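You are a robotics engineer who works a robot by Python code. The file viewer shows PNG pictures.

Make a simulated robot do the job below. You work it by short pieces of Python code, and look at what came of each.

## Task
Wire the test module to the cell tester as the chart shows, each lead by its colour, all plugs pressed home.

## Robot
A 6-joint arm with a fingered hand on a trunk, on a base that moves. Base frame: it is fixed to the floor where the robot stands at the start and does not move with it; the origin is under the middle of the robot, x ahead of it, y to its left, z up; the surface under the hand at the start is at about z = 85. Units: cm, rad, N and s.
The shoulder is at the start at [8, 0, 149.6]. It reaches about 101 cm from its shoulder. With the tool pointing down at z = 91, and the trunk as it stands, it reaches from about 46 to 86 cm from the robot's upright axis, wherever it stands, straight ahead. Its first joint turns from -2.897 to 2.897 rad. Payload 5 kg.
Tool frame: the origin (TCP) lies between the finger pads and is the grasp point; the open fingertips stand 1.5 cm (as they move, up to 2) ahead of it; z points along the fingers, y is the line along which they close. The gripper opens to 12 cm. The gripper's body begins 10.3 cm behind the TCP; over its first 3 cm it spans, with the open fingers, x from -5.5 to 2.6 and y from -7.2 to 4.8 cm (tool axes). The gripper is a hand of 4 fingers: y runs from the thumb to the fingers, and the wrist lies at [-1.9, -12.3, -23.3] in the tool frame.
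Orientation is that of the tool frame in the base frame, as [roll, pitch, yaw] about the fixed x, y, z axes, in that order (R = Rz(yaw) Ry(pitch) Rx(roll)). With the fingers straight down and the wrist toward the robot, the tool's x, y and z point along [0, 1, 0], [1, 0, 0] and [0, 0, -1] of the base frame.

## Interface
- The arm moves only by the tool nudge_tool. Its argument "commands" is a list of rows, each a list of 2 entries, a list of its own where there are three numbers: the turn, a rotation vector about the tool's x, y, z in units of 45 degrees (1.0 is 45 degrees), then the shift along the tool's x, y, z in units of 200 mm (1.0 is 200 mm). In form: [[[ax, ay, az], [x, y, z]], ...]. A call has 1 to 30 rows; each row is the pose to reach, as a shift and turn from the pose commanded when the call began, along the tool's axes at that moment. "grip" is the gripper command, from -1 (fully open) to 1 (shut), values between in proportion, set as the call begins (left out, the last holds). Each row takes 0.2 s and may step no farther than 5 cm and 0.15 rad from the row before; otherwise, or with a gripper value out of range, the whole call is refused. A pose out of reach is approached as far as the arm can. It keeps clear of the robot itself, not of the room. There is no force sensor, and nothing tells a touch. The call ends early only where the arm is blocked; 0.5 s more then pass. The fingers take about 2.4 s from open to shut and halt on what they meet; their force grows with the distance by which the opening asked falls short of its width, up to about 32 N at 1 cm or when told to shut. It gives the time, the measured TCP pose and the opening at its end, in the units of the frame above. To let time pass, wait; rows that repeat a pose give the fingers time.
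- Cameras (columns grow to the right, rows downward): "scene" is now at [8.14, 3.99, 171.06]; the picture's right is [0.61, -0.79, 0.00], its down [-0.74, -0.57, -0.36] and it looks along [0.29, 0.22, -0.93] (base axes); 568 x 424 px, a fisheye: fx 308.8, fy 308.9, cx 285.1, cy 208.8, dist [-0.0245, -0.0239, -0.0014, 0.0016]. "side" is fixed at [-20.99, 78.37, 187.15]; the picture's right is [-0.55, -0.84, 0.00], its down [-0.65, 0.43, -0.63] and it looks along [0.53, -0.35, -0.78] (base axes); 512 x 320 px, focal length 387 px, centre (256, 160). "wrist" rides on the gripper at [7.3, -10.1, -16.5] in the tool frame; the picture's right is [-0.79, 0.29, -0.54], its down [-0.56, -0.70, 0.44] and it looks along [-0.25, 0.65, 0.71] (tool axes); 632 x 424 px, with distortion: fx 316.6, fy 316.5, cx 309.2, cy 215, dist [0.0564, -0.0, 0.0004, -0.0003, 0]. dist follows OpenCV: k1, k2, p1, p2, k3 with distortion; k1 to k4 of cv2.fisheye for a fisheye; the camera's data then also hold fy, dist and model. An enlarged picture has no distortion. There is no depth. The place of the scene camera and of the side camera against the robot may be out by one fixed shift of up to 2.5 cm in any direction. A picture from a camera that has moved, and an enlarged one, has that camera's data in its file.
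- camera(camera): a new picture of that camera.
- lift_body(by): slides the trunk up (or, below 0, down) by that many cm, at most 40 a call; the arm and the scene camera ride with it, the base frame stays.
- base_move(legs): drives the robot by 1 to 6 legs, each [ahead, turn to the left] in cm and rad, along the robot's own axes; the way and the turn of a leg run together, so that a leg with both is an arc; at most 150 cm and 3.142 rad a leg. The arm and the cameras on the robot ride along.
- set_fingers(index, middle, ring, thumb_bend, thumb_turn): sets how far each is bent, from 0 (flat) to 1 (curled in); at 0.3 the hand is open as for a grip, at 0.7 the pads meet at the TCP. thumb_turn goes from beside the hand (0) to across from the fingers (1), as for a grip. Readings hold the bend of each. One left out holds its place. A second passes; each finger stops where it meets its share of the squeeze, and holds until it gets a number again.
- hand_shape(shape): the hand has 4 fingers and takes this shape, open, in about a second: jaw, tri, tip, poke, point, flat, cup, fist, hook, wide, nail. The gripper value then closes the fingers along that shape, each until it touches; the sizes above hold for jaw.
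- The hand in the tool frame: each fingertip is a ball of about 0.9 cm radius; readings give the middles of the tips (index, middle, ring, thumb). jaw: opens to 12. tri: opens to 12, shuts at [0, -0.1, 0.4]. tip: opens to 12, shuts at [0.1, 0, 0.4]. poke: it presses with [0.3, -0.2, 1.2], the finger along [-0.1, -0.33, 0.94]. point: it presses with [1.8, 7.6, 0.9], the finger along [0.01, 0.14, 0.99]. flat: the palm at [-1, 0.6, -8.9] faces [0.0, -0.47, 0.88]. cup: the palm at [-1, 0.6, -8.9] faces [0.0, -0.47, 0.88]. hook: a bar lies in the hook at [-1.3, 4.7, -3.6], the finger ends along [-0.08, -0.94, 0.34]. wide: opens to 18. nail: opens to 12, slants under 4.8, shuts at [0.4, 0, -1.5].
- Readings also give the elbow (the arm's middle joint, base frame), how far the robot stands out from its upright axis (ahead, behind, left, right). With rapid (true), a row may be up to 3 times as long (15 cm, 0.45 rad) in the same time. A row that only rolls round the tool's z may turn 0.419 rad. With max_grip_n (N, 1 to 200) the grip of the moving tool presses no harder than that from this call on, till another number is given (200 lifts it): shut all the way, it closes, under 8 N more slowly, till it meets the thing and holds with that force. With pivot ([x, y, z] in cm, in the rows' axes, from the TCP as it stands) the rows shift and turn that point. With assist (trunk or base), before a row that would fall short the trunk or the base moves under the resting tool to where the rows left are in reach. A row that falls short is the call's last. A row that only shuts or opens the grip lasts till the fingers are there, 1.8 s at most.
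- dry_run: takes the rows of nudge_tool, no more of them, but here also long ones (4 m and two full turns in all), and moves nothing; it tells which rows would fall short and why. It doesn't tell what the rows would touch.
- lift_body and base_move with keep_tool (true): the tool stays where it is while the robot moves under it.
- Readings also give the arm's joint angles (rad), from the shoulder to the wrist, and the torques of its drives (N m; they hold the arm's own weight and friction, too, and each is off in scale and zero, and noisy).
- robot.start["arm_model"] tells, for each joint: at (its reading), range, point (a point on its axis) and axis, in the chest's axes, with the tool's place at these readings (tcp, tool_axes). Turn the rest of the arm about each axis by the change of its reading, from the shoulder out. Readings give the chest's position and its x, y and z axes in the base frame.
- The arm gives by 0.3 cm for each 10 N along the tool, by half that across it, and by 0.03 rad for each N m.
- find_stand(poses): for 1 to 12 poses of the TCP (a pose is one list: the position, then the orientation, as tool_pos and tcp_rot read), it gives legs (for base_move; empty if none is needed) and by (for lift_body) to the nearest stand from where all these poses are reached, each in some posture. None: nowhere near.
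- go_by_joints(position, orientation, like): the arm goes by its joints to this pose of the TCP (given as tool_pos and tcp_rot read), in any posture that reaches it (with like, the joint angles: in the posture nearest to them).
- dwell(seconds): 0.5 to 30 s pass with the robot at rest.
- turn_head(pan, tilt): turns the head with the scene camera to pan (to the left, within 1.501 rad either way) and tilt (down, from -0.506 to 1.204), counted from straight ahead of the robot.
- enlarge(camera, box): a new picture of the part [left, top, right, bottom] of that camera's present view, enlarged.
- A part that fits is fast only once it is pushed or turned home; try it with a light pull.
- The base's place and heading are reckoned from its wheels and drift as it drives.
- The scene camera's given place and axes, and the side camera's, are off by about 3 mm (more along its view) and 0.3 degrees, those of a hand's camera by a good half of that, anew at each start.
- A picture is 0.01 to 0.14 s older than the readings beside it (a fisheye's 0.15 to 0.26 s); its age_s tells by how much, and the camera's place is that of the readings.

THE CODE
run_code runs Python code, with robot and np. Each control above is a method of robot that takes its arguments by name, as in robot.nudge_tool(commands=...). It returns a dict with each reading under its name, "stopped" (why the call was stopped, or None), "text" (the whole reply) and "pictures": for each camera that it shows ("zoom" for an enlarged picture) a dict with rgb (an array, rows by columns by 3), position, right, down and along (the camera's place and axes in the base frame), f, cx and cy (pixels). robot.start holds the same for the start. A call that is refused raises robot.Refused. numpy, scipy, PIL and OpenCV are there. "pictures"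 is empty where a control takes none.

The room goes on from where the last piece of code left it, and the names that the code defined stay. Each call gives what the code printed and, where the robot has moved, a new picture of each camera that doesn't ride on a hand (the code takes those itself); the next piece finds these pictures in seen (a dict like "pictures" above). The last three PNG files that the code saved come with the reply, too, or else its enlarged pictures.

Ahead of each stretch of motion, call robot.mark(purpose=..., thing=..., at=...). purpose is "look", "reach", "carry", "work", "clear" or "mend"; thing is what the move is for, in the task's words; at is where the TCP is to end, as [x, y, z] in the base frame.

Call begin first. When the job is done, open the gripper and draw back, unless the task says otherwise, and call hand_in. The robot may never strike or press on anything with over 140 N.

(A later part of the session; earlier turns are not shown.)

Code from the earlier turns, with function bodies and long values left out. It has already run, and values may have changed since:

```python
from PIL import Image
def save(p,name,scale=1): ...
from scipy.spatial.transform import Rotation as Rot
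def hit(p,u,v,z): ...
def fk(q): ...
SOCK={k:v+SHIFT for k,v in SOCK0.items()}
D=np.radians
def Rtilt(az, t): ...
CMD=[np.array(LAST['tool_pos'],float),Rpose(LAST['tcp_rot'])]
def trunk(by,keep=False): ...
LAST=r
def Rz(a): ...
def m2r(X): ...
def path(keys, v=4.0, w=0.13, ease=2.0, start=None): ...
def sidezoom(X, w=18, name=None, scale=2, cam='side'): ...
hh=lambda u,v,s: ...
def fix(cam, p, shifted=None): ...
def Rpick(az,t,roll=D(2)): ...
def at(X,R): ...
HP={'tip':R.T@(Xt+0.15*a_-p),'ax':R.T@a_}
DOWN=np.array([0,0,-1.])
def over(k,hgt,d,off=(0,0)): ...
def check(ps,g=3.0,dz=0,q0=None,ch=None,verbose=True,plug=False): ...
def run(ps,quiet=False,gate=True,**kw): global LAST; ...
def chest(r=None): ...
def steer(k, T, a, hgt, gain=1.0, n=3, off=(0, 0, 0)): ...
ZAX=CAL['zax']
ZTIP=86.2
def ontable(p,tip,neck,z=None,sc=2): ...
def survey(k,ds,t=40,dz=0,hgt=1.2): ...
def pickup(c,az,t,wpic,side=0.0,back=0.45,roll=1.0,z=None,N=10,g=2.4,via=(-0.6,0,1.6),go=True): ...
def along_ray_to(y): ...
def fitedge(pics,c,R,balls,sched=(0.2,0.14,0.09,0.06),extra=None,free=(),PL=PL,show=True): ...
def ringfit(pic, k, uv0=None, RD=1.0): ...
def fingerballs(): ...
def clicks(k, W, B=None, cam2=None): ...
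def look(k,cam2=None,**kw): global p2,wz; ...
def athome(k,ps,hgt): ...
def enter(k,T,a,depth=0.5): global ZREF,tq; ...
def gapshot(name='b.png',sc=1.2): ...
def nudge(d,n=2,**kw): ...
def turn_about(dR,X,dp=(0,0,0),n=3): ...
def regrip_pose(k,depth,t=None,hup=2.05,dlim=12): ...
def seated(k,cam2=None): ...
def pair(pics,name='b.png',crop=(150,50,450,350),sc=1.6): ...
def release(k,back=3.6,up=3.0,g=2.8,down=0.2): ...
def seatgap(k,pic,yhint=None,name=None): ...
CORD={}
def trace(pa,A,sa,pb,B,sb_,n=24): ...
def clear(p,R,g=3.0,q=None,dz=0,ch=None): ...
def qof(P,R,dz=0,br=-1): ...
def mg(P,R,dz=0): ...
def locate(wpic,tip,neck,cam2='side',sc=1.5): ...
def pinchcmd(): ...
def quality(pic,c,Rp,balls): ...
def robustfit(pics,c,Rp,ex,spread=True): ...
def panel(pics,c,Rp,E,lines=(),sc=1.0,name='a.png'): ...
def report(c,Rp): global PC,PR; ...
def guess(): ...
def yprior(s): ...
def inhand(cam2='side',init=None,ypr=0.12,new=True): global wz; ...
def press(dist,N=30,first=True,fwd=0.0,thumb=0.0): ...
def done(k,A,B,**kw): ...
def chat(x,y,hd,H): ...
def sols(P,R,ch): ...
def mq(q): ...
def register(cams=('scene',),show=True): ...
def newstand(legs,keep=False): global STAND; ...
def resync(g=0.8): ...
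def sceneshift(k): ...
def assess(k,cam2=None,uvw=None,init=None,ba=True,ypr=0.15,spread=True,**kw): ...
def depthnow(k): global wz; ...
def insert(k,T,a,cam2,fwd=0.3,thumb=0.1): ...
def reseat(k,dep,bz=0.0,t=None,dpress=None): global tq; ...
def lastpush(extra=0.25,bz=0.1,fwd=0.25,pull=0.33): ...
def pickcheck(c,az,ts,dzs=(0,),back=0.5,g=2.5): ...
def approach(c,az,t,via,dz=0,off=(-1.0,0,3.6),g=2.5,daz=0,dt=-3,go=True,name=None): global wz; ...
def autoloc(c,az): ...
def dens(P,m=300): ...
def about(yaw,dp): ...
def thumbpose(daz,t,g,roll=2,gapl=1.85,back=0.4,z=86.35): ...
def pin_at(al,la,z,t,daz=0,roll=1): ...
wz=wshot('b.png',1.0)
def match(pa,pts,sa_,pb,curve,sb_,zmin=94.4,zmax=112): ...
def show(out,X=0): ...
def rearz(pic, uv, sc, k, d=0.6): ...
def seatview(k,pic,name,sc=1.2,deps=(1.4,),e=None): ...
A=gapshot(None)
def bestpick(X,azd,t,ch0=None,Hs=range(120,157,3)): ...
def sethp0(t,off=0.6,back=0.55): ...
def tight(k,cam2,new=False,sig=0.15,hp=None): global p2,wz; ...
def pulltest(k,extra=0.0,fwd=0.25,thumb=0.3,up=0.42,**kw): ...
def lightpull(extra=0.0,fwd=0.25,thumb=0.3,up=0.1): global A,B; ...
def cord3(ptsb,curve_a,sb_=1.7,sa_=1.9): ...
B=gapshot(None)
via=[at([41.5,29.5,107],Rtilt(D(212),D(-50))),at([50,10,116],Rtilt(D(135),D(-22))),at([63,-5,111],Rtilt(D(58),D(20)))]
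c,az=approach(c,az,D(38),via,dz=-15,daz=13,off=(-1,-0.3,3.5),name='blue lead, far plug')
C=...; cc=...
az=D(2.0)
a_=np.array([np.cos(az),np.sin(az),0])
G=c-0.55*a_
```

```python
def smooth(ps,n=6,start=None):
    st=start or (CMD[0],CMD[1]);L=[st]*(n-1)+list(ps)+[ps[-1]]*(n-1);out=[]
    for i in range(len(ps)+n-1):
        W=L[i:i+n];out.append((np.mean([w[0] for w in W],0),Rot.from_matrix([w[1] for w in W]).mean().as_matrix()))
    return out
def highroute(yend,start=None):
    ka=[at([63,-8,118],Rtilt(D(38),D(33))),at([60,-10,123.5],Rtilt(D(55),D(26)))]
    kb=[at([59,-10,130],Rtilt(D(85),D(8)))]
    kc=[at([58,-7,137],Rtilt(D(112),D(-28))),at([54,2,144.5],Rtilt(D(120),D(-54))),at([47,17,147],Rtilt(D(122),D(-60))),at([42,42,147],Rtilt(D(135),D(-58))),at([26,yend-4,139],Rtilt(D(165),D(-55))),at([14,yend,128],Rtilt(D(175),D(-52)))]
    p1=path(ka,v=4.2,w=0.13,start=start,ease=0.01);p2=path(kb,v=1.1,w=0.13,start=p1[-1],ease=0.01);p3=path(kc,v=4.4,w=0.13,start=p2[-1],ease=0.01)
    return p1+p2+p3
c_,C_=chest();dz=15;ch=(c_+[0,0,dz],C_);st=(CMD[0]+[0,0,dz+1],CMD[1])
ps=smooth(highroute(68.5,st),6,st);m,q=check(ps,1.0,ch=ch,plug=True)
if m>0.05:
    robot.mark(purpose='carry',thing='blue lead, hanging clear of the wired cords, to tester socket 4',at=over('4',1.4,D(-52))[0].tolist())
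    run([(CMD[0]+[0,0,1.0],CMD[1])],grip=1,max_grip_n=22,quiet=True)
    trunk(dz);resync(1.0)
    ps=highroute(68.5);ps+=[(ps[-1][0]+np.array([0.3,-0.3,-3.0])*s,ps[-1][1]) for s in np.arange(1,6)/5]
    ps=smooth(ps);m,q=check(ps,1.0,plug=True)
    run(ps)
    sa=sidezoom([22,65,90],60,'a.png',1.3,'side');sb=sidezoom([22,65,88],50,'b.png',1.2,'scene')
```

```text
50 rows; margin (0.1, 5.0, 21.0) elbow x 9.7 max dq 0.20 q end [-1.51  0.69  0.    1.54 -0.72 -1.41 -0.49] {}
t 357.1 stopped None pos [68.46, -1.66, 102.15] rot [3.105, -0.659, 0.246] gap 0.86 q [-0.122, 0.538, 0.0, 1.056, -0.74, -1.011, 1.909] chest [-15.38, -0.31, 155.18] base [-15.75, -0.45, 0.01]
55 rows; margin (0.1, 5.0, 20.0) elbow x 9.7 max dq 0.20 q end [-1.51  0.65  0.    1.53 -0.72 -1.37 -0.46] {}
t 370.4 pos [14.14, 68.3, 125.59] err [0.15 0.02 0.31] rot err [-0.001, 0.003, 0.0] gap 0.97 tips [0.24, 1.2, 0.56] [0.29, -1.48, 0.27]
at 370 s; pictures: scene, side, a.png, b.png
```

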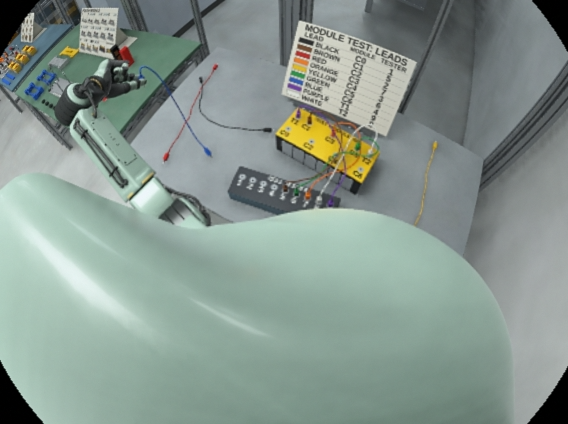

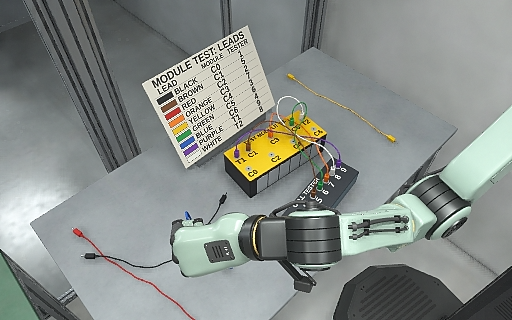

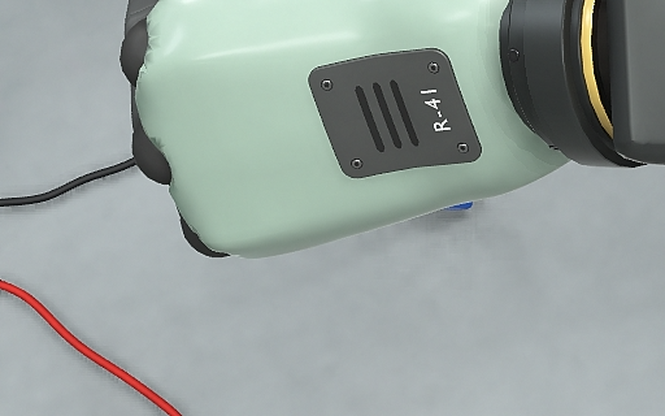

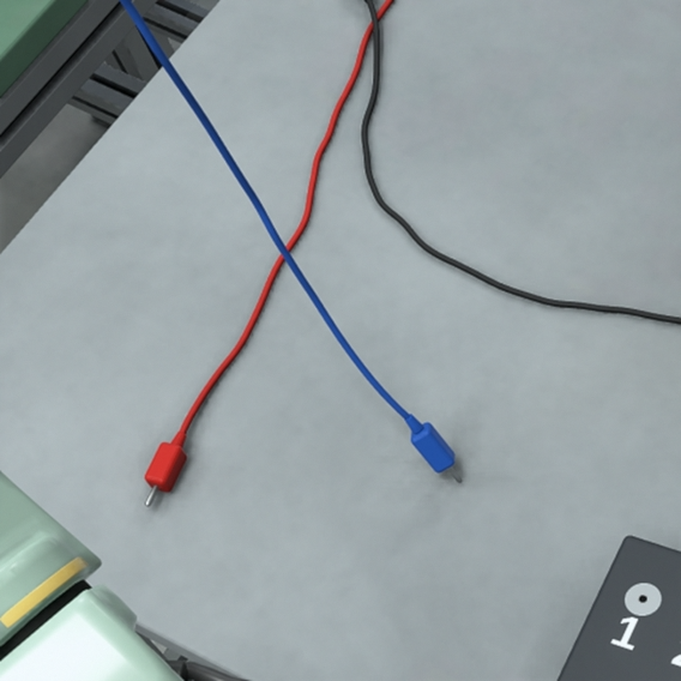

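```python
fb=fix('scene',sb);print(hit(fb,*hh(460,481,1.2),84.95),hit(fb,*hh(410,416,1.2),89.6))
```

```text
[20.75 57.52 84.95] [20.74 60.04 89.6 ]
at 370 s; pictures: none, as the robot has not moved
```

```python
t=D(33);HP['ax']=np.array([np.cos(t),0.08,np.sin(t)]);HP['ax']/=np.linalg.norm(HP['ax']);HP['tip']=np.array([2.6,0.1,2.65])
resync(0.8);end=over('4',1.6,D(-52));p0,R0=CMD[0].copy(),CMD[1].copy()
k0=(p0+[1.5,8.0,0.6],R0)
keys=[at([16,62,124.3],Rtilt(D(170),D(-53))),at([19,45,114],Rtilt(D(148),D(-55))),(end[0]+[-1,2.5,4.5],Rz(D(4))@end[1]),end]
ps=path([k0],v=1.8,w=0.1)+path(keys,v=3.5,w=0.13,start=k0);m,q=check(ps,1.0,plug=True)
if m>0.02:
    run(ps);resync();T,a=look('4','scene')
```

```text
26 rows; margin (0.42, 5.0, 19.0) elbow x 9.4 max dq 0.14 q end [-1.3   0.07  0.    1.5  -1.07 -1.53  0.28] {'tester': (3.9, 'index0', 25), 'plugs': (2.2, 'thumb0/5', 25), 'pin': (1.6, 'tester', 25)}
t 375.9 pos [23.07, 31.52, 95.99] err [-0.05 -0.05  0.06] rot err [0.007, -0.001, 0.003] gap 0.9 tips [0.33, 1.16, 0.56] [0.31, -1.62, 0.32]
anchor wrist [0.14 0.14 0.18] score 29 | scene [ 0.17 -0.01  0.  ] from 2 rings
edge fit: n [79, 56] inliers 0.98 sd tip [0.03 0.02 0.01]
t_eff 29.6 skew 1.7 pinch in plug [-0.7  -0.22 -0.69] tip [3.01 0.08 2.77]
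tip - socket [-0.17  0.04  1.24] tilt deg [-4.4  1.3]
at 376 s; pictures: scene, side, a.png
```

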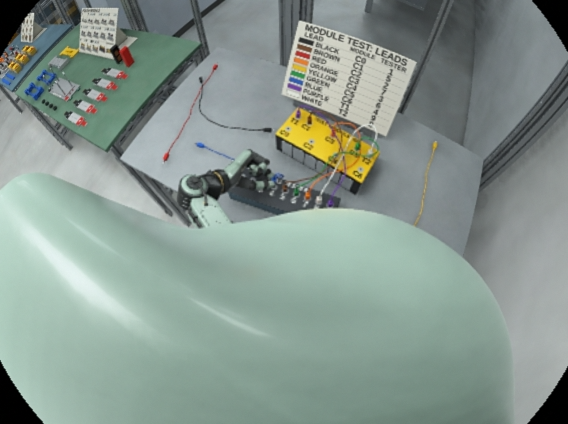

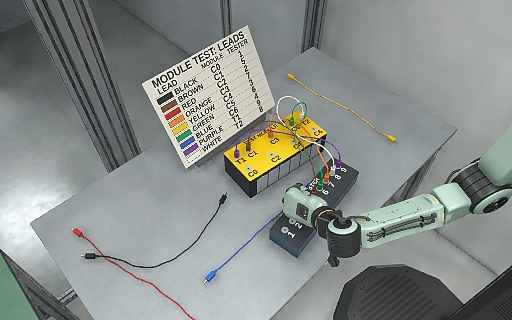

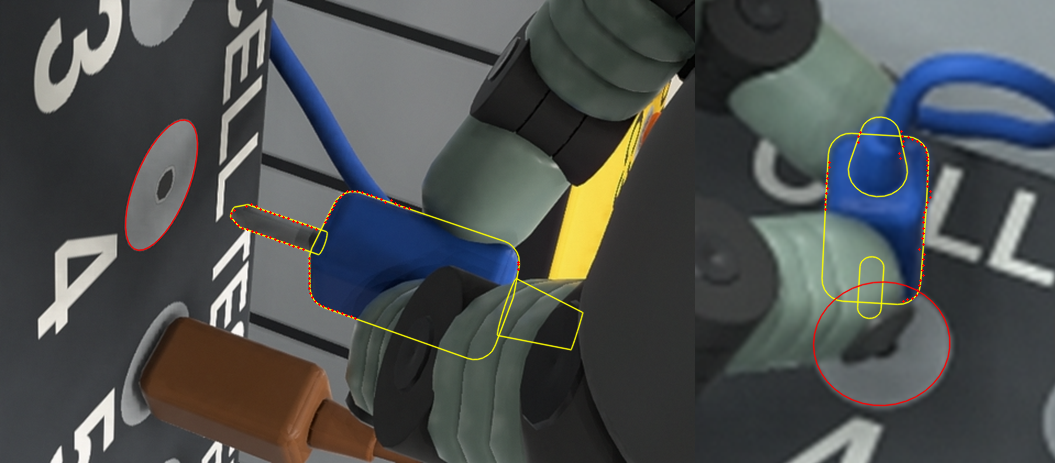

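```python
ps=steer('4',T,a,0.33,gain=0.8,n=3);check(ps+[(ps[-1][0]-[0,0,2.4],ps[-1][1])],1.0)
run(ps);T,a=tight('4','scene',new=True)
```

```text
4 rows; margin (0.48, 5.0, 0.0) elbow x 9.7 max dq 0.09 q end [-1.33  0.09  0.    1.34 -1.14 -1.49  0.42] {'tester': (0.7, 'index0', 3), 'plugs': (1.9, 'thumb0/5', 3)}
t 376.9 pos [22.96, 31.56, 94.87] err [-0.05 -0.   -0.16] rot err [-0.006, -0.007, 0.001] gap 0.79 tips [0.22, 1.25, 0.54] [0.32, -1.61, 0.42]
ring 30 anchor [0.1  0.12 0.13] propagated [-0.01 -0.02  0.16]
edge fit: n [79, 57] inliers 0.94 sd tip [0.03 0.02 0.01]
t_eff 27.2 skew 1.3 pinch in plug [-0.53 -0.31 -0.72] tip [2.9  0.21 2.63]
tip - socket [0.06 0.12 0.32] tilt deg [-2.3  1.5]
at 377 s; pictures: scene, side, a.png
```

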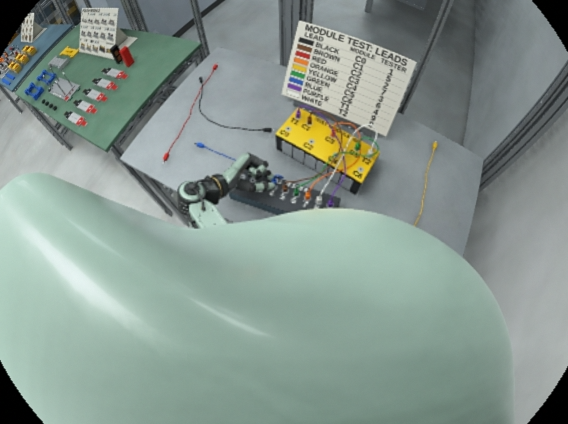

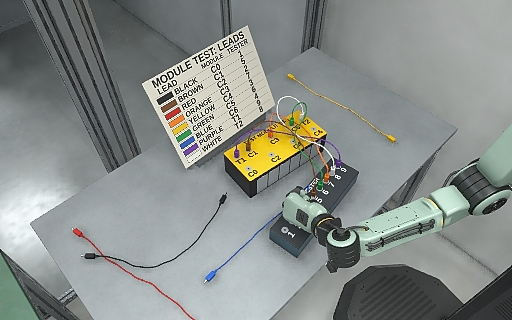

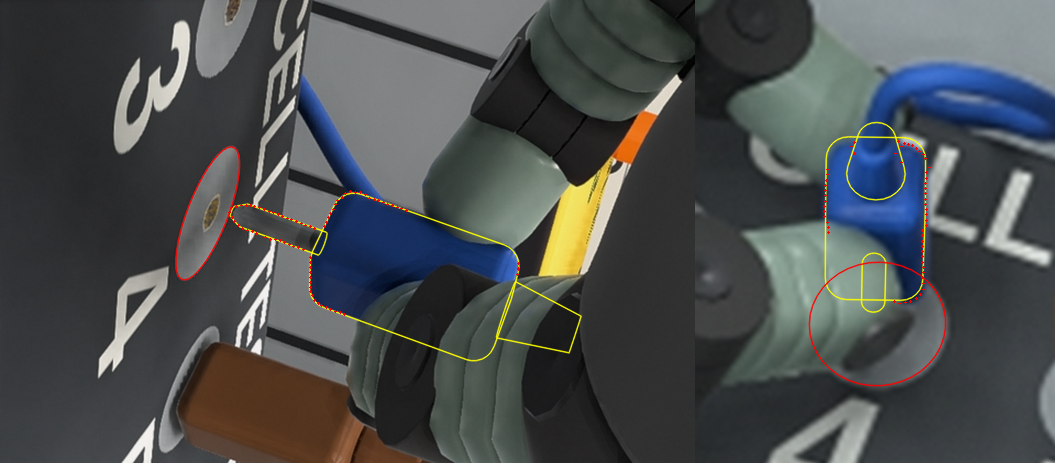

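```python
a=a*0.5+0.5*DOWN;a/=np.linalg.norm(a)
enter('4',T+[0.02,-0.02,0],a,0.55);gapshot('b.png',1.0);print(depthnow('4'))
```

```text
t 378.6 pos [23.02, 31.69, 94.07] err [ 0.15  0.19 -0.07] rot err [-0.001, 0.0, -0.001] gap 0.73 tips [0.22, 1.25, 0.54] [0.05, -1.47, 0.32]
force [-0.22  0.12  3.11]
depth 0.42 tilt [-4.4 -1.3] q 58 ring 28
(np.float64(0.4244748665598763), array([-0.08, -0.02, -1.  ]))
at 379 s; pictures: scene, side, b.png
```

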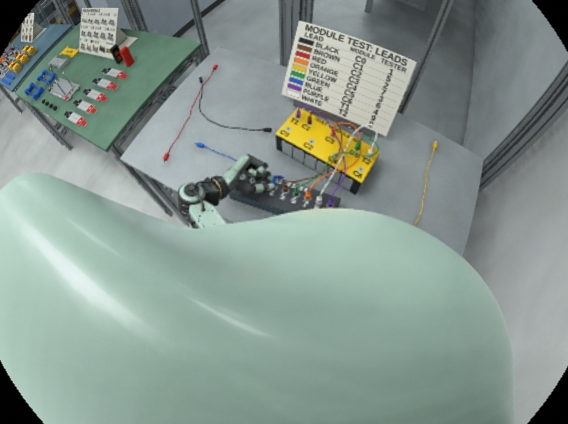

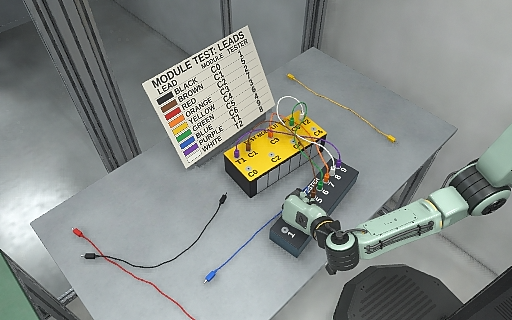

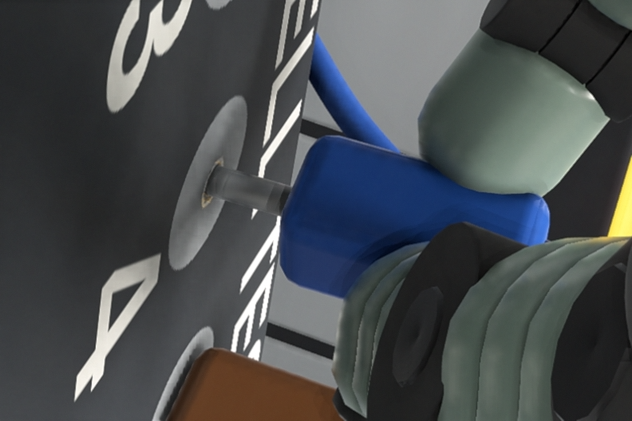

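```python
press(2.15,fwd=0.2,thumb=0.52);gapshot('b.png',1.0);print(depthnow('4'))
```

```text
t 380.6 pos [22.6, 31.62, 92.69] err [0.02 0.59 0.7 ] rot err [0.004, -0.016, -0.004] gap 0.69 tips [0.22, 1.25, 0.54] [-0.16, -1.3, 0.26]
force [ 4.97  1.97 19.34]
depth 1.38 tilt [-1.8 -0.5] q 38 ring 18
(np.float64(1.3782301910281234), array([-0.03, -0.01, -1.  ]))
at 381 s; pictures: scene, side, b.png
```

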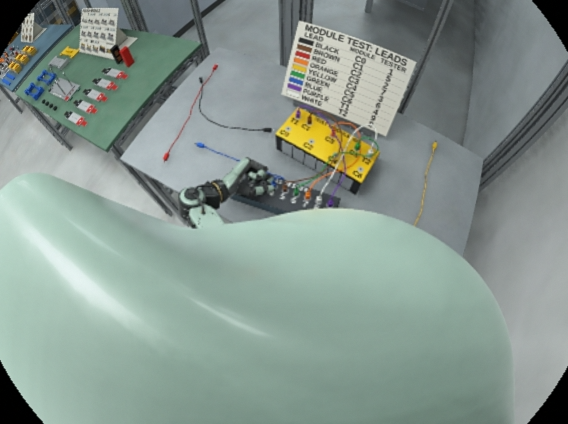

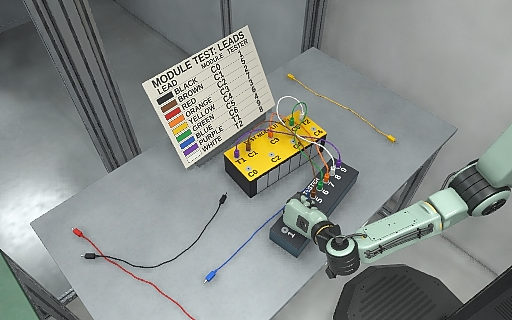

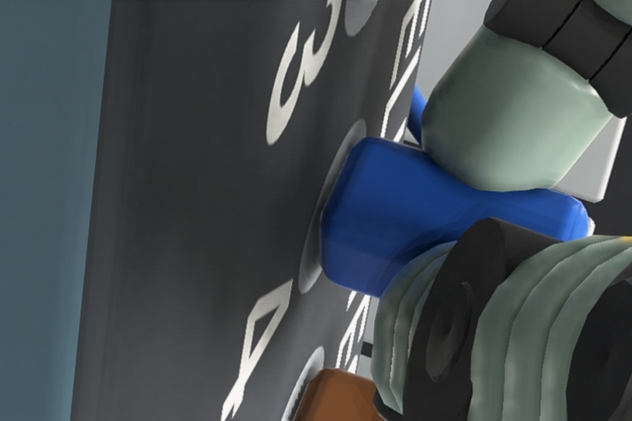

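```python
lightpull(0.15,fwd=0.3,thumb=0.35,up=0.35)
```

```text
t 381.0 pos [22.72, 31.62, 92.64] err [0.14 0.59 0.8 ] rot err [0.006, -0.015, -0.004] gap 0.68 tips [0.23, 1.36, 0.49] [-0.33, -1.34, 0.19]
force [ 3.92  2.46 21.33]
t 381.9 pos [22.7, 31.53, 92.84] err [ 0.02  0.05 -0.15] rot err [-0.0, -0.002, -0.006] gap 0.66 tips [0.24, 1.22, 0.51] [-0.13, -1.34, 0.33]
force [ 2.01  0.18 -1.45]
t 382.4 pos [22.76, 31.75, 92.99] err [ 0.08  0.27 -0.07] rot err [-0.001, 0.001, -0.007] gap 0.66 tips [0.31, 1.25, 0.5] [-0.13, -1.34, 0.33]
force [-0.36 -1.32 -3.39]
tool rose 0.35
at 382 s; pictures: scene, side, b.png
```

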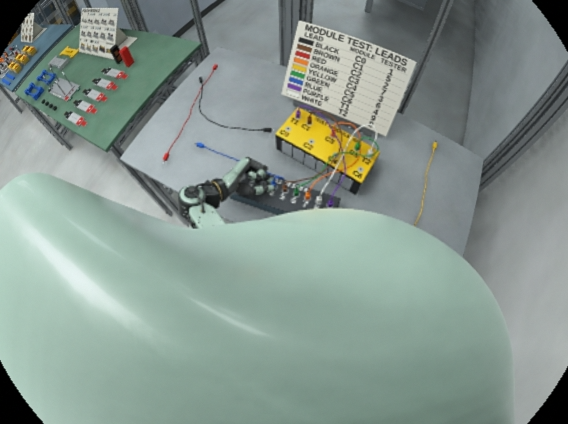

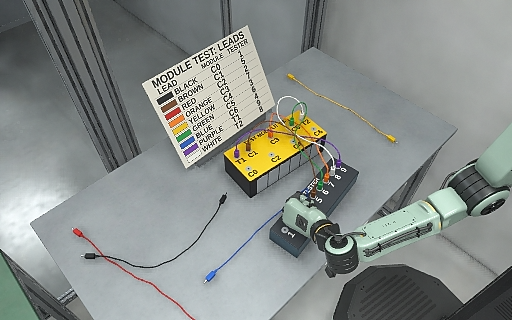

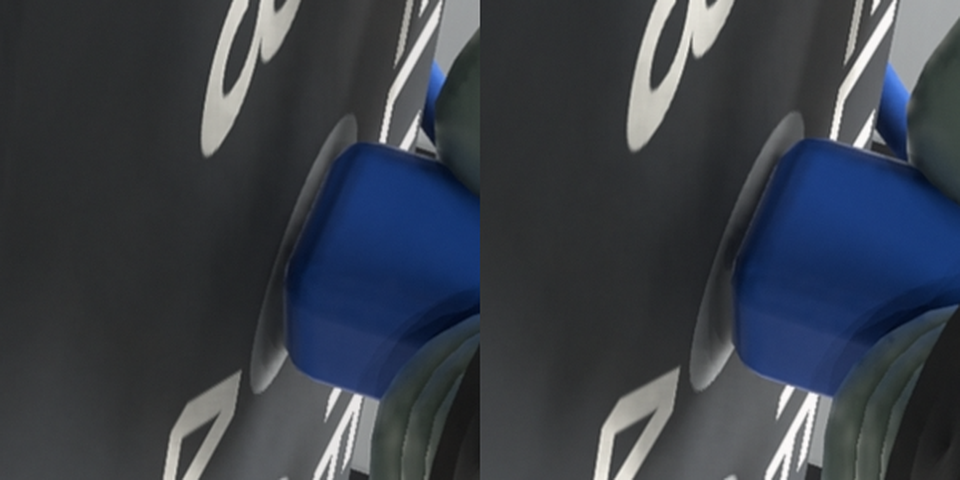

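```python
done('4',A,B,down=0.3)
sa0=sidezoom([21,64,86],42,None,1.5,'side');sb0=sidezoom([21,64,86],48,None,1.4,'scene')
def colorplug(pics,X0,az0):
    best=None
    for dx in np.arange(-2,2.1,0.5):
        for dy in np.arange(-2,2.1,0.5):
            cc=np.array([X0[0]+dx,X0[1]+dy,ZAX]);c1,R1,_,E=fitedge(pics,cc,Rz(az0),None,(0.35,0.2,0.1),extra=lambda c,R:[R[2,0]/0.05,R[2,1]/0.05,(c[2]-ZAX)/0.05],show=False)
            q=sum(quality(p,c1,R1,None) for p in pics)
            if best is None or q>best[0]: best=(q,c1,R1,E)
    return best
Image.fromarray(np.hstack([np.asarray(sa0['rgb'])[:320],np.asarray(sb0['rgb'])[124:444]]).astype(np.uint8)).save('b.png')
sa=sidezoom([42,22,98],52,'c.png',1.9,'side');sb=sidezoom([40,22,98],62,None,1.7,'scene')
```

```text
t 384.1 pos [20.37, 34.56, 95.59] err [-0.15  0.2  -0.17] rot err [-0.002, 0.002, -0.006] gap 2.79 tips [0.17, 2.31, 0.52] [0.06, -2.45, 0.32]
4 gap 0.022 good pts 88 ring score 21 tilt [-0.8 -0.7]
at 384 s; pictures: scene, side, a.png, b.png, c.png
```

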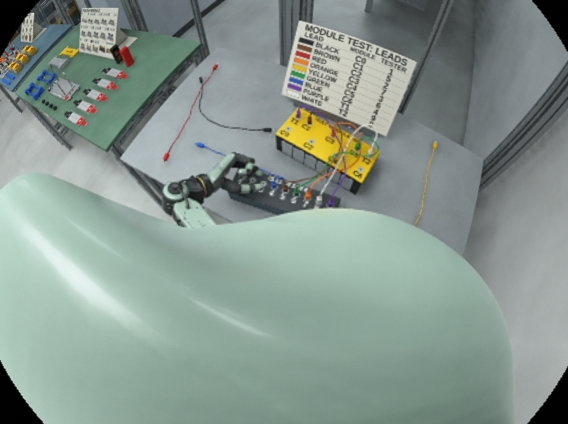

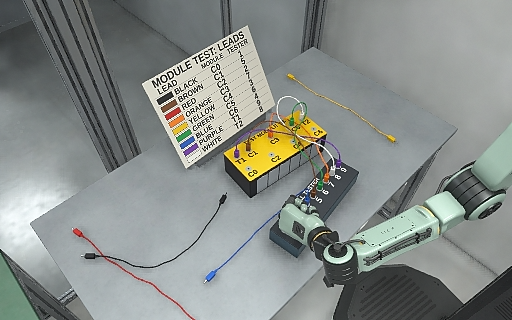

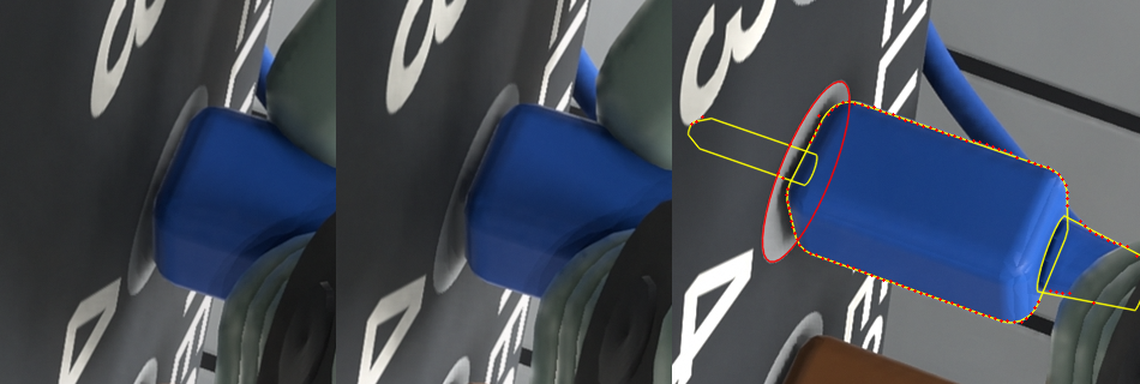

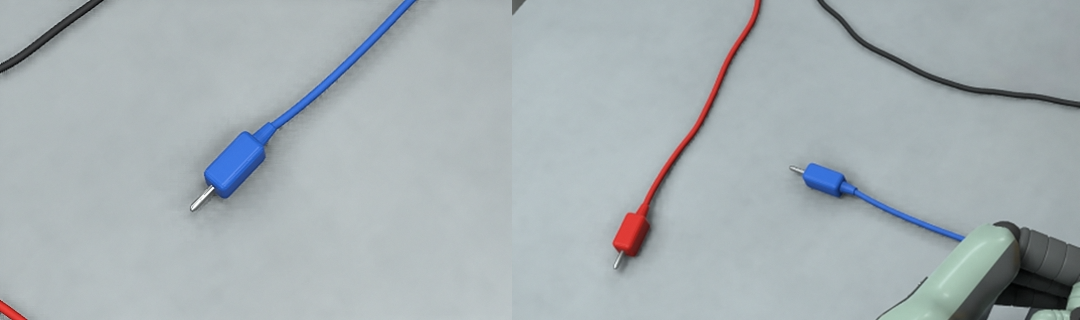

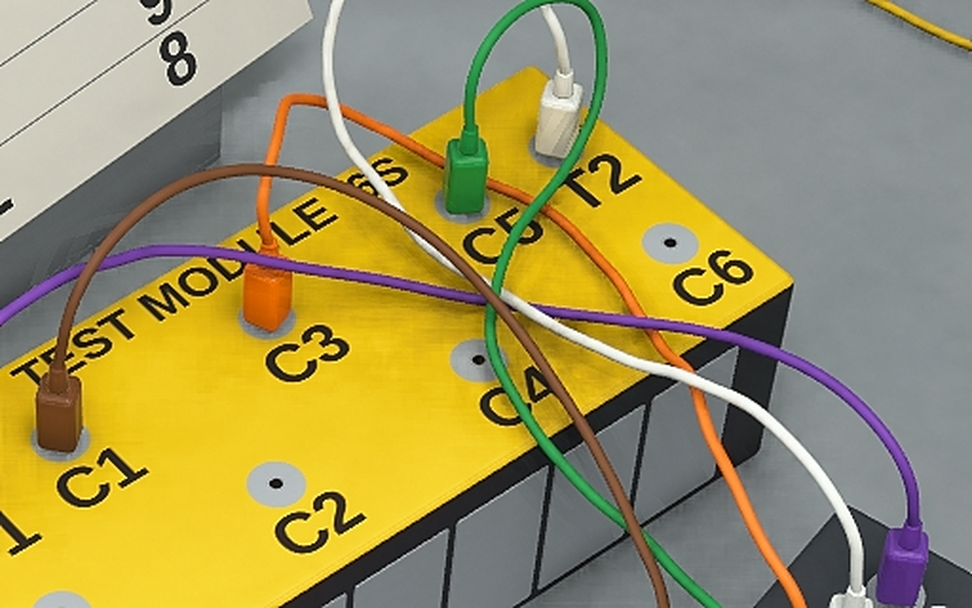

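```python
c,az=ontable(fix('side',sa0),(191,210),(273,125),sc=1.0);cb,ab=ontable(fix('scene',sb0),(789-512,167+124),(857-512,192+124),sc=1.0);c=(c+cb)/2;az=(az+ab)/2
save(sb,'a.png',1.7)
survey('C6',[-60,-45,-30,-10,10,25,35,45],t=36,dz=0)
```

```text
centre [21.75 64.31 85.58] az 106.2 len 5.21
centre [21.61 64.34 85.58] az 106.0 len 5.33
-60 q [-0.62  0.02  0.    1.68 -0.93 -1.08 -0.04] m 0.89 elbow 11.7 side tip/neck -2.0 -2.1 scene -0.2 1.0 {'plugs': (2.0, 'middle1/C5'), 'cord': (0.9, 'index0/green')}
-45 q [-0.52 -0.09  0.    1.79 -0.7  -0.83 -0.35] m 0.77 elbow 8.0 side tip/neck -2.5 -2.2 scene -0.6 1.0 {'cord': (1.2, 'index0/orange')}
-30 q [-0.37 -0.17  0.    1.86 -0.23 -0.63 -0.9 ] m 0.70 elbow 5.3 side tip/neck -2.0 -1.9 scene -0.9 1.0 {'cord': (1.0, 'index0/orange')}
-10 q [-0.13 -0.17  0.    1.87  0.59 -0.75 -1.83] m 0.70 elbow 4.9 side tip/neck -0.7 -1.0 scene -1.2 0.0 {'cord': (0.9, 'index0/orange')}
10 q [ 0.07 -0.07  0.    1.77  0.95 -1.14 -2.31] m 0.69 elbow 8.9 side tip/neck -0.4 -0.8 scene -2.2 -0.8 {'cord': (0.9, 'index1/purple')}
25 q [ 0.15  0.04  0.    1.64  1.05 -1.42 -2.51] m 0.49 elbow 13.6 side tip/neck 0.1 -0.1 scene -1.7 -0.7 {'cord': (0.9, 'index1/purple')}
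35 q [ 0.18  0.14  0.    1.53  1.08 -1.59 -2.63] m 0.38 elbow 17.2 side tip/neck 0.3 0.7 scene -1.2 -0.7 {'cord': (1.4, 'index0/orange')}
45 q [ 0.19  0.23  0.    1.4   1.09 -1.73 -2.74] m 0.26 elbow 20.9 side tip/neck 0.4 1.0 scene -0.8 -0.6 {'cord': (1.5, 'index0/orange')}
at 384 s; pictures: a.png
```

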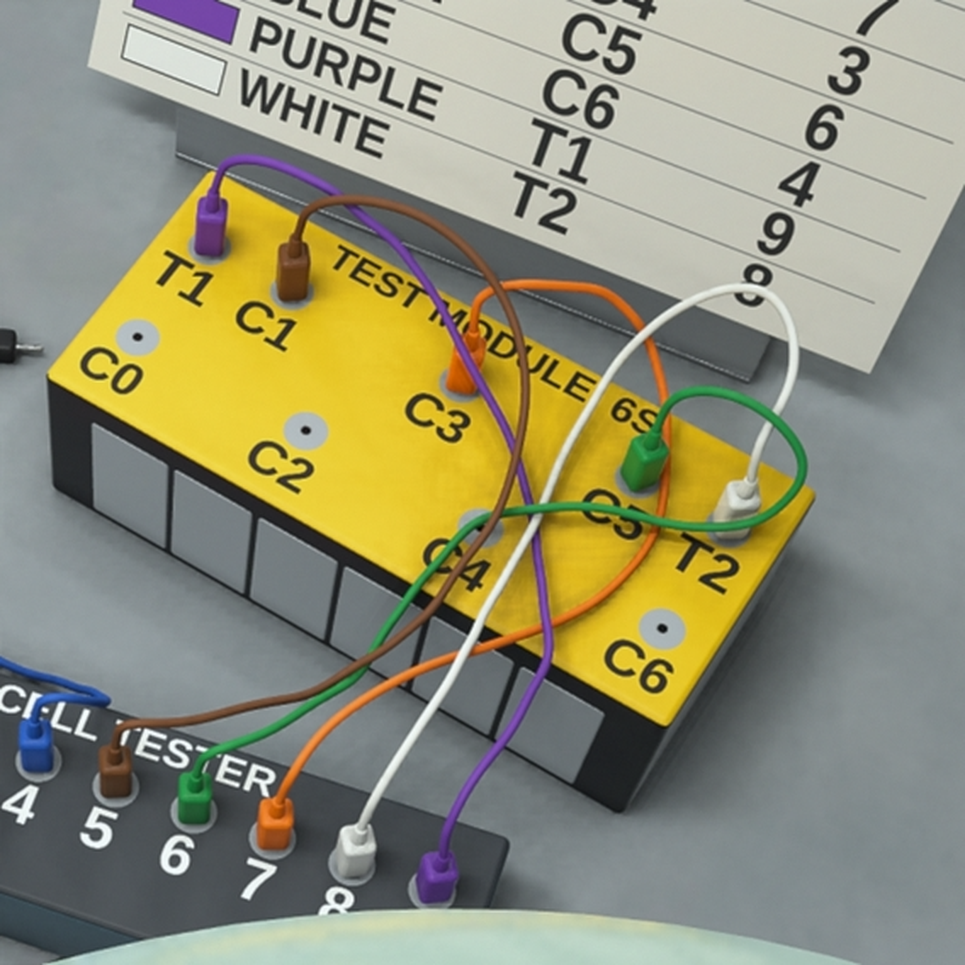

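```python
fa,fb=fix('side',sa),fix('scene',sb);fb['position']=fb['position']+[0.19,0,0]
P=cord3([(296,238),(320,207),(380,201),(450,230),(505,295),(524,380),(515,465),(490,525),(455,575),(400,630),(330,680),(240,710),(150,722)],[(57,372),(70,310),(120,220),(190,178),(260,170),(350,190),(430,240),(500,305),(560,385),(610,480),(650,560),(668,610),(690,700)])
CORD['brown']=P
via=[at([19,39,101],Rtilt(D(124),D(-47))),at([21,55,98],Rtilt(D(110),D(8)))]
c,az=approach(c,az,D(42),via,name='blue lead, free plug',off=(-1.0,0.2,3.4))
```

```text
[[47.6, 35.5, 98.3], [47.9, 34.7, 100.7], [49.1, 32.5, 101.6], [49.7, 29.2, 101.8], [49.1, 25.8, 100.7], [47.0, 23.1, 99.5], [44.4, 21.4, 97.8], [41.9, 20.8, 96.7], [39.5, 20.8, 95.9], [36.3, 21.2, 95.0], [32.6, 22.2, 94.8], [28.8, 24.1, 95.6], [25.7, 26.3, 97.5]]
15 rows; margin (0.32, 5.0, 2.0) elbow x 9.6 max dq 0.23 q end [-1.11  0.34  0.    0.98 -0.28 -0.43  1.27] {'tester': (4.7, 'index0', 0), 'table': (3.2, 'index0', 14), 'plugs': (3.8, 'index0/4', 0)}
t 387.4 pos [22.18, 63.33, 89.18] err [ 0.29  0.28 -0.1 ] rot err [-0.002, -0.001, -0.005] gap 2.38 tips [0.09, 2.12, 0.51] [0.0, -2.3, 0.37]
plug at [21.52 64.56 85.58] az 105.8 q 51 moved [-0.16  0.24 -0.  ]
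at 387 s; pictures: scene, side, a.png
```

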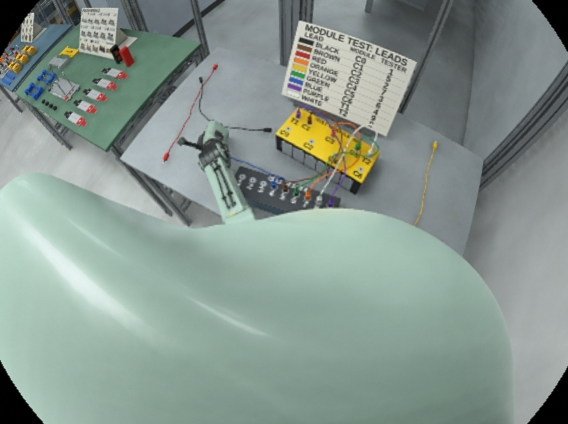

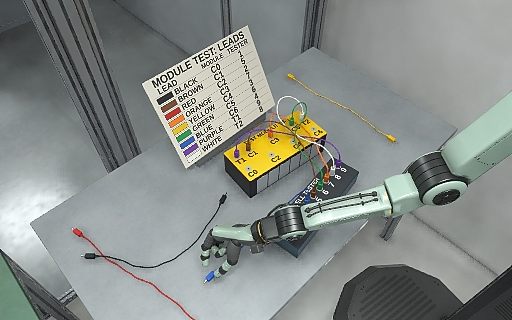

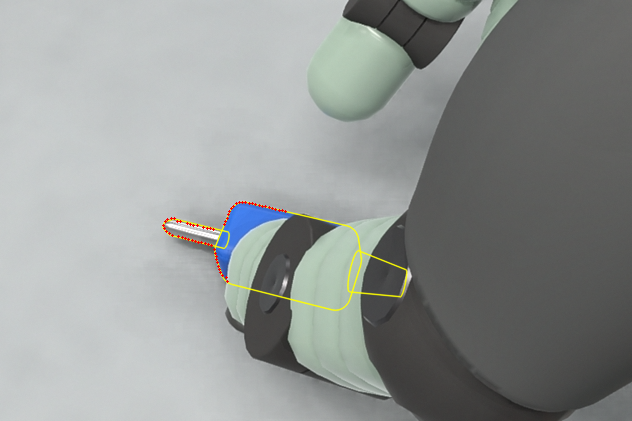

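```python
pickup(c,az,D(42),wz,back=0.55,roll=1.5,z=86.08,N=12,g=2.5)
sethp0(42);inhand(None);along_ray_to(-0.25)
P0=pinchcmd();dd=D(36)
t=np.arctan2(HP['ax'][2],HP['ax'][0])-D(3);HP['tip']=HP['tip']+0.15*np.array([np.sin(t),0,-np.cos(t)]);HP['ax']=np.array([np.cos(t),-0.03,np.sin(t)]);HP['ax']/=np.linalg.norm(HP['ax']);print(HP)
end=over('C6',8,dd)
keys=[at(P0+[0,-0.4,5],Rpick(az,D(40),D(1.5))),at([29,57,105],Rtilt(D(128),D(15))),at([40,35,117],Rtilt(D(172),D(-30))),(end[0]+[-0.5,4,5],Rz(D(-10))@end[1]),end]
ps=path(keys,v=3.6,w=0.13);m,q=check(ps,1.0,plug=True)
if m>0.03 and LAST['finger_gap']>0.5:
    robot.mark(purpose='carry',thing='blue plug to module socket C6',at=over('C6',1.4,dd)[0].tolist())
    run(ps,grip=1,max_grip_n=20);resync()
    sa=sidezoom([41,18,100],50,'b.png',1.8,'side');wb=sidezoom(m2r(SOCK['C6']+[-1,-1,6]),150,'c.png',1.5,cam='wrist')
    inhand('side')
```

```text
5 rows; margin (0.72, 3.0, 4.0) elbow x 16.0 max dq 0.08 q end [-1.11  0.4   0.    0.75 -0.46 -0.23  1.48] {'tester': (4.6, 'wrist0', 4), 'table': (0.3, 'thumb0', 4)}
t 388.9 pos [21.66, 63.6, 86.42] err [-0.12 -0.11  0.06] rot err [0.002, -0.0, 0.001] gap 2.47 tips [0.09, 2.12, 0.51] [0.3, -2.23, 0.28]
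tips [[23.6, 64.57, 86.16], [19.4, 63.39, 86.35]] aim [21.67 64.03 86.08]
t 390.4 pos [21.62, 63.78, 86.43] err [-0.16  0.07  0.07] rot err [0.002, -0.0, 0.001] gap 0.78 tips [0.37, 1.15, 0.52] [0.31, -1.58, 0.39]
edge fit: n [63] inliers 0.98 sd tip [0.05 0.08 0.12]
centre [21.28 64.57 85.45] elev -1.5
t_eff 43.6 skew -2.9 pinch in plug [-0.32 -0.15 -0.85] tip [ 2.   -0.28  3.23]
tip [ 2.07 -0.39  3.  ]
{'tip': array([ 2.16, -0.39,  2.88]), 'ax': array([ 0.76, -0.03,  0.65]), 'y': array([-0.  ,  1.  ,  0.08])}
25 rows; margin (0.27, 5.0, 24.0) elbow x 15.2 max dq 0.22 q end [ 0.17  0.19  0.    1.68  1.07 -1.73 -2.38] {'tester': (5.3, 'wrist0', 0), 'table': (1.2, 'index0', 0), 'pin': (0.7, 'table', 0)}
t 395.9 pos [42.65, 12.15, 106.13] err [-0.11 -0.19  0.07] rot err [0.004, -0.003, -0.004] gap 0.68 tips [0.15, 1.12, 0.41] [0.19, -1.6, 0.4]
edge fit: n [51, 76] inliers 0.94 sd tip [0.01 0.02 0.01]
centre [ 43.35  12.64 105.49] elev -86.8
t_eff 41.8 skew -4.6 pinch in plug [-0.25 -0.22 -0.65] tip [ 2.02 -0.25  2.93]
at 397 s; pictures: scene, side, b.png, c.png, a.png
```

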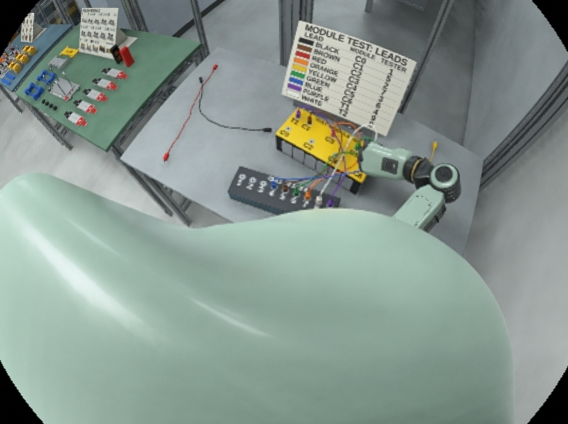

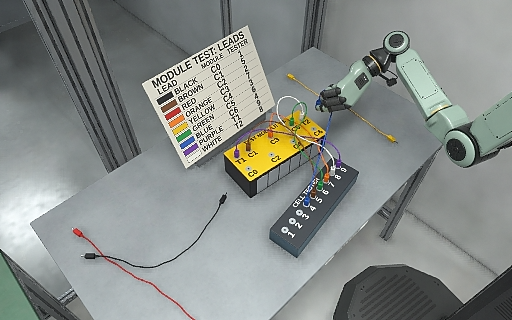

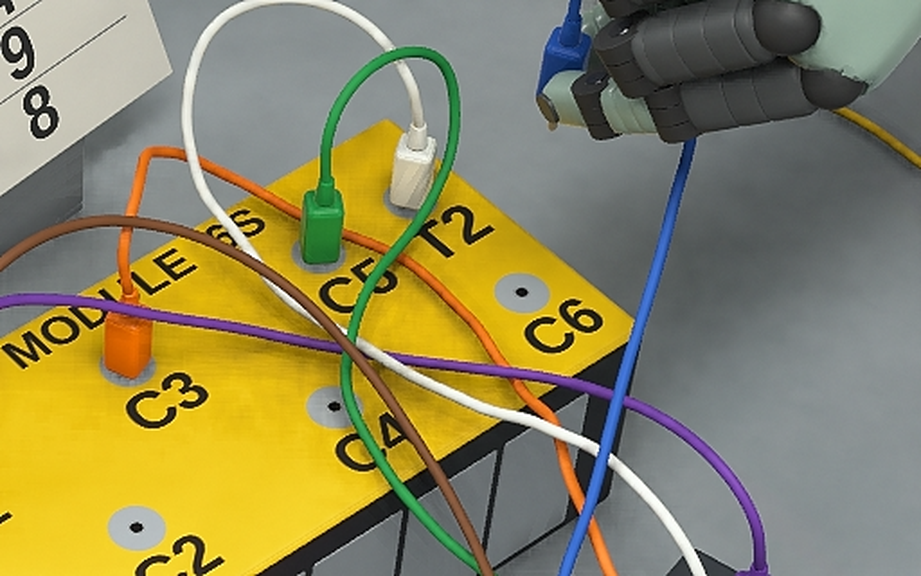

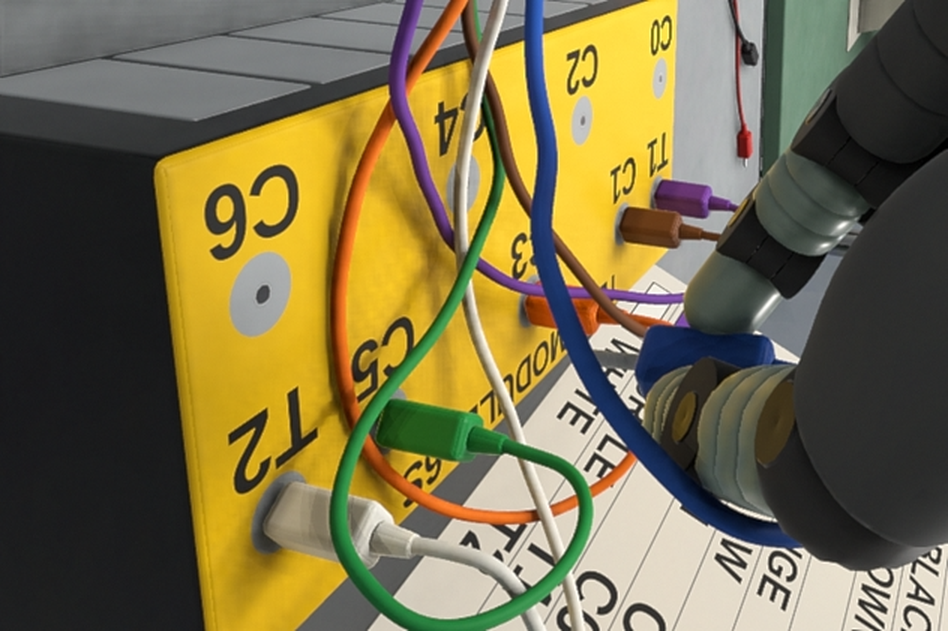

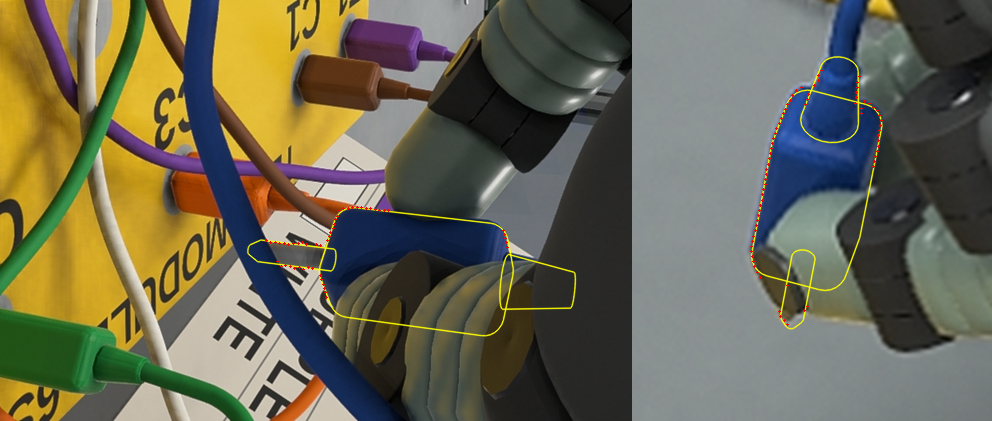

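```python
e2=over('C6',1.0,dd)
ps=path([e2],v=2.2,w=0.08);m,q=check(ps,1.0,plug=True)
run(ps);resync();T,a=tight('C6','side',new=True)
```

```text
6 rows; margin (0.28, 5.0, 0.0) elbow x 19.1 max dq 0.06 q end [ 0.19  0.2   0.    1.45  1.07 -1.66 -2.54] {'module': (3.3, 'thumb0', 5), 'plugs': (4.1, 'thumb0/T2', 5), 'cord': (3.2, 'index0/orange', 5), 'pin': (1.1, 'module', 5)}
t 403.0 pos [42.82, 12.03, 98.84] err [-0.08 -0.03 -0.16] rot err [-0.009, -0.0, 0.005] gap 0.61 tips [0.18, 1.16, 0.63] [-0.03, -1.57, 0.32]
ring 30 anchor [ 0.05 -0.06 -0.08] propagated [-0.08 -0.06  0.84]
edge fit: n [61, 64] inliers 0.95 sd tip [0.01 0.02 0.01]
t_eff 44.3 skew -5.8 pinch in plug [-0.22  0.03 -0.67] tip [ 1.76 -0.48  3.06]
tip - socket [ 0.27 -0.09  0.93] tilt deg [2.7 0.1]
at 403 s; pictures: scene, side, a.png
```

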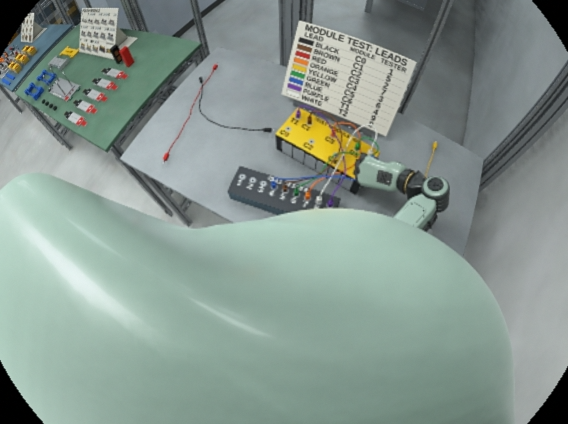

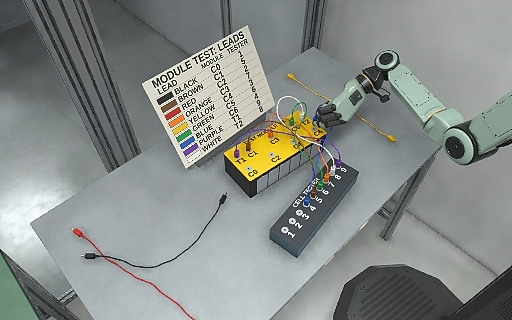

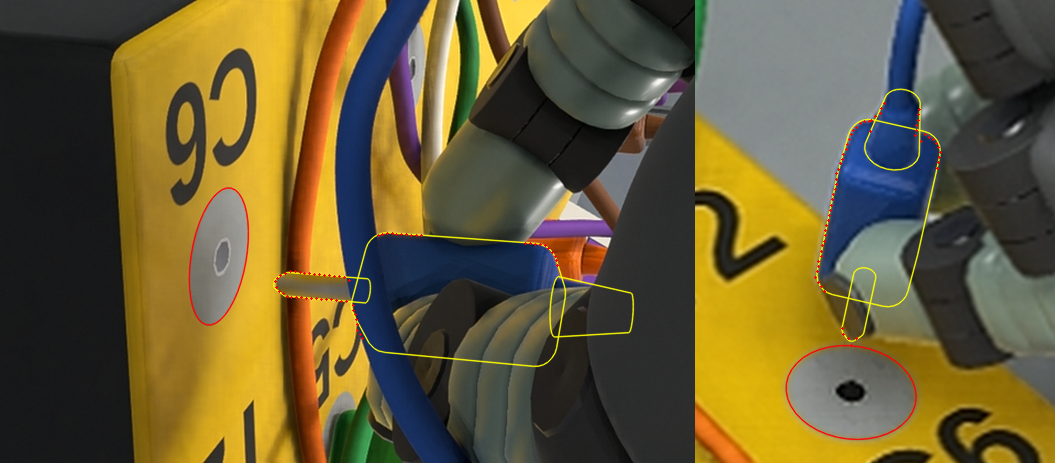

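```python
T,a=tight('C6','side',new=True)
run(steer('C6',T,a,0.3,gain=0.8,n=2));T,a=tight('C6','side',new=True)
if np.linalg.norm((T-m2r(SOCK['C6']))[:2])<0.25:
    enter('C6',T,a,0.58);gapshot('b.png',1.0);print(depthnow('C6'))
```

```text
ring 30 anchor [ 0.05 -0.06 -0.08] propagated [ 0.27 -0.09  0.93]
edge fit: n [56, 66] inliers 0.94 sd tip [0.01 0.02 0.01]
t_eff 44.4 skew -5.8 pinch in plug [-0.21  0.04 -0.68] tip [ 1.75 -0.47  3.06]
tip - socket [ 0.28 -0.07  0.94] tilt deg [2.8 0.1]
t 403.8 pos [42.86, 12.2, 98.29] err [0.17 0.08 0.02] rot err [0.003, 0.003, -0.002] gap 0.61 tips [0.18, 1.16, 0.63] [-0.03, -1.57, 0.32]
ring 29 anchor [ 0.16 -0.04  0.06] propagated [0.17 0.11 0.35]
edge fit: n [62, 63] inliers 0.93 sd tip [0.01 0.02 0.01]
t_eff 44.4 skew -5.8 pinch in plug [-0.24  0.1  -0.6 ] tip [ 1.81 -0.55  3.02]
tip - socket [0.16 0.   0.32] tilt deg [0.4 0.2]
t 405.5 pos [42.46, 12.23, 97.47] err [-0.09  0.11  0.09] rot err [-0.0, 0.004, -0.002] gap 0.61 tips [0.19, 1.13, 0.53] [-0.09, -1.6, 0.34]
force [-0.55 -0.71  3.06]
depth 0.39 tilt [ 3.5 -1.9] q 53 ring 27
(np.float64(0.38997013586694607), array([ 0.06, -0.03, -1.  ]))
at 405 s; pictures: scene, side, a.png, b.png
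```

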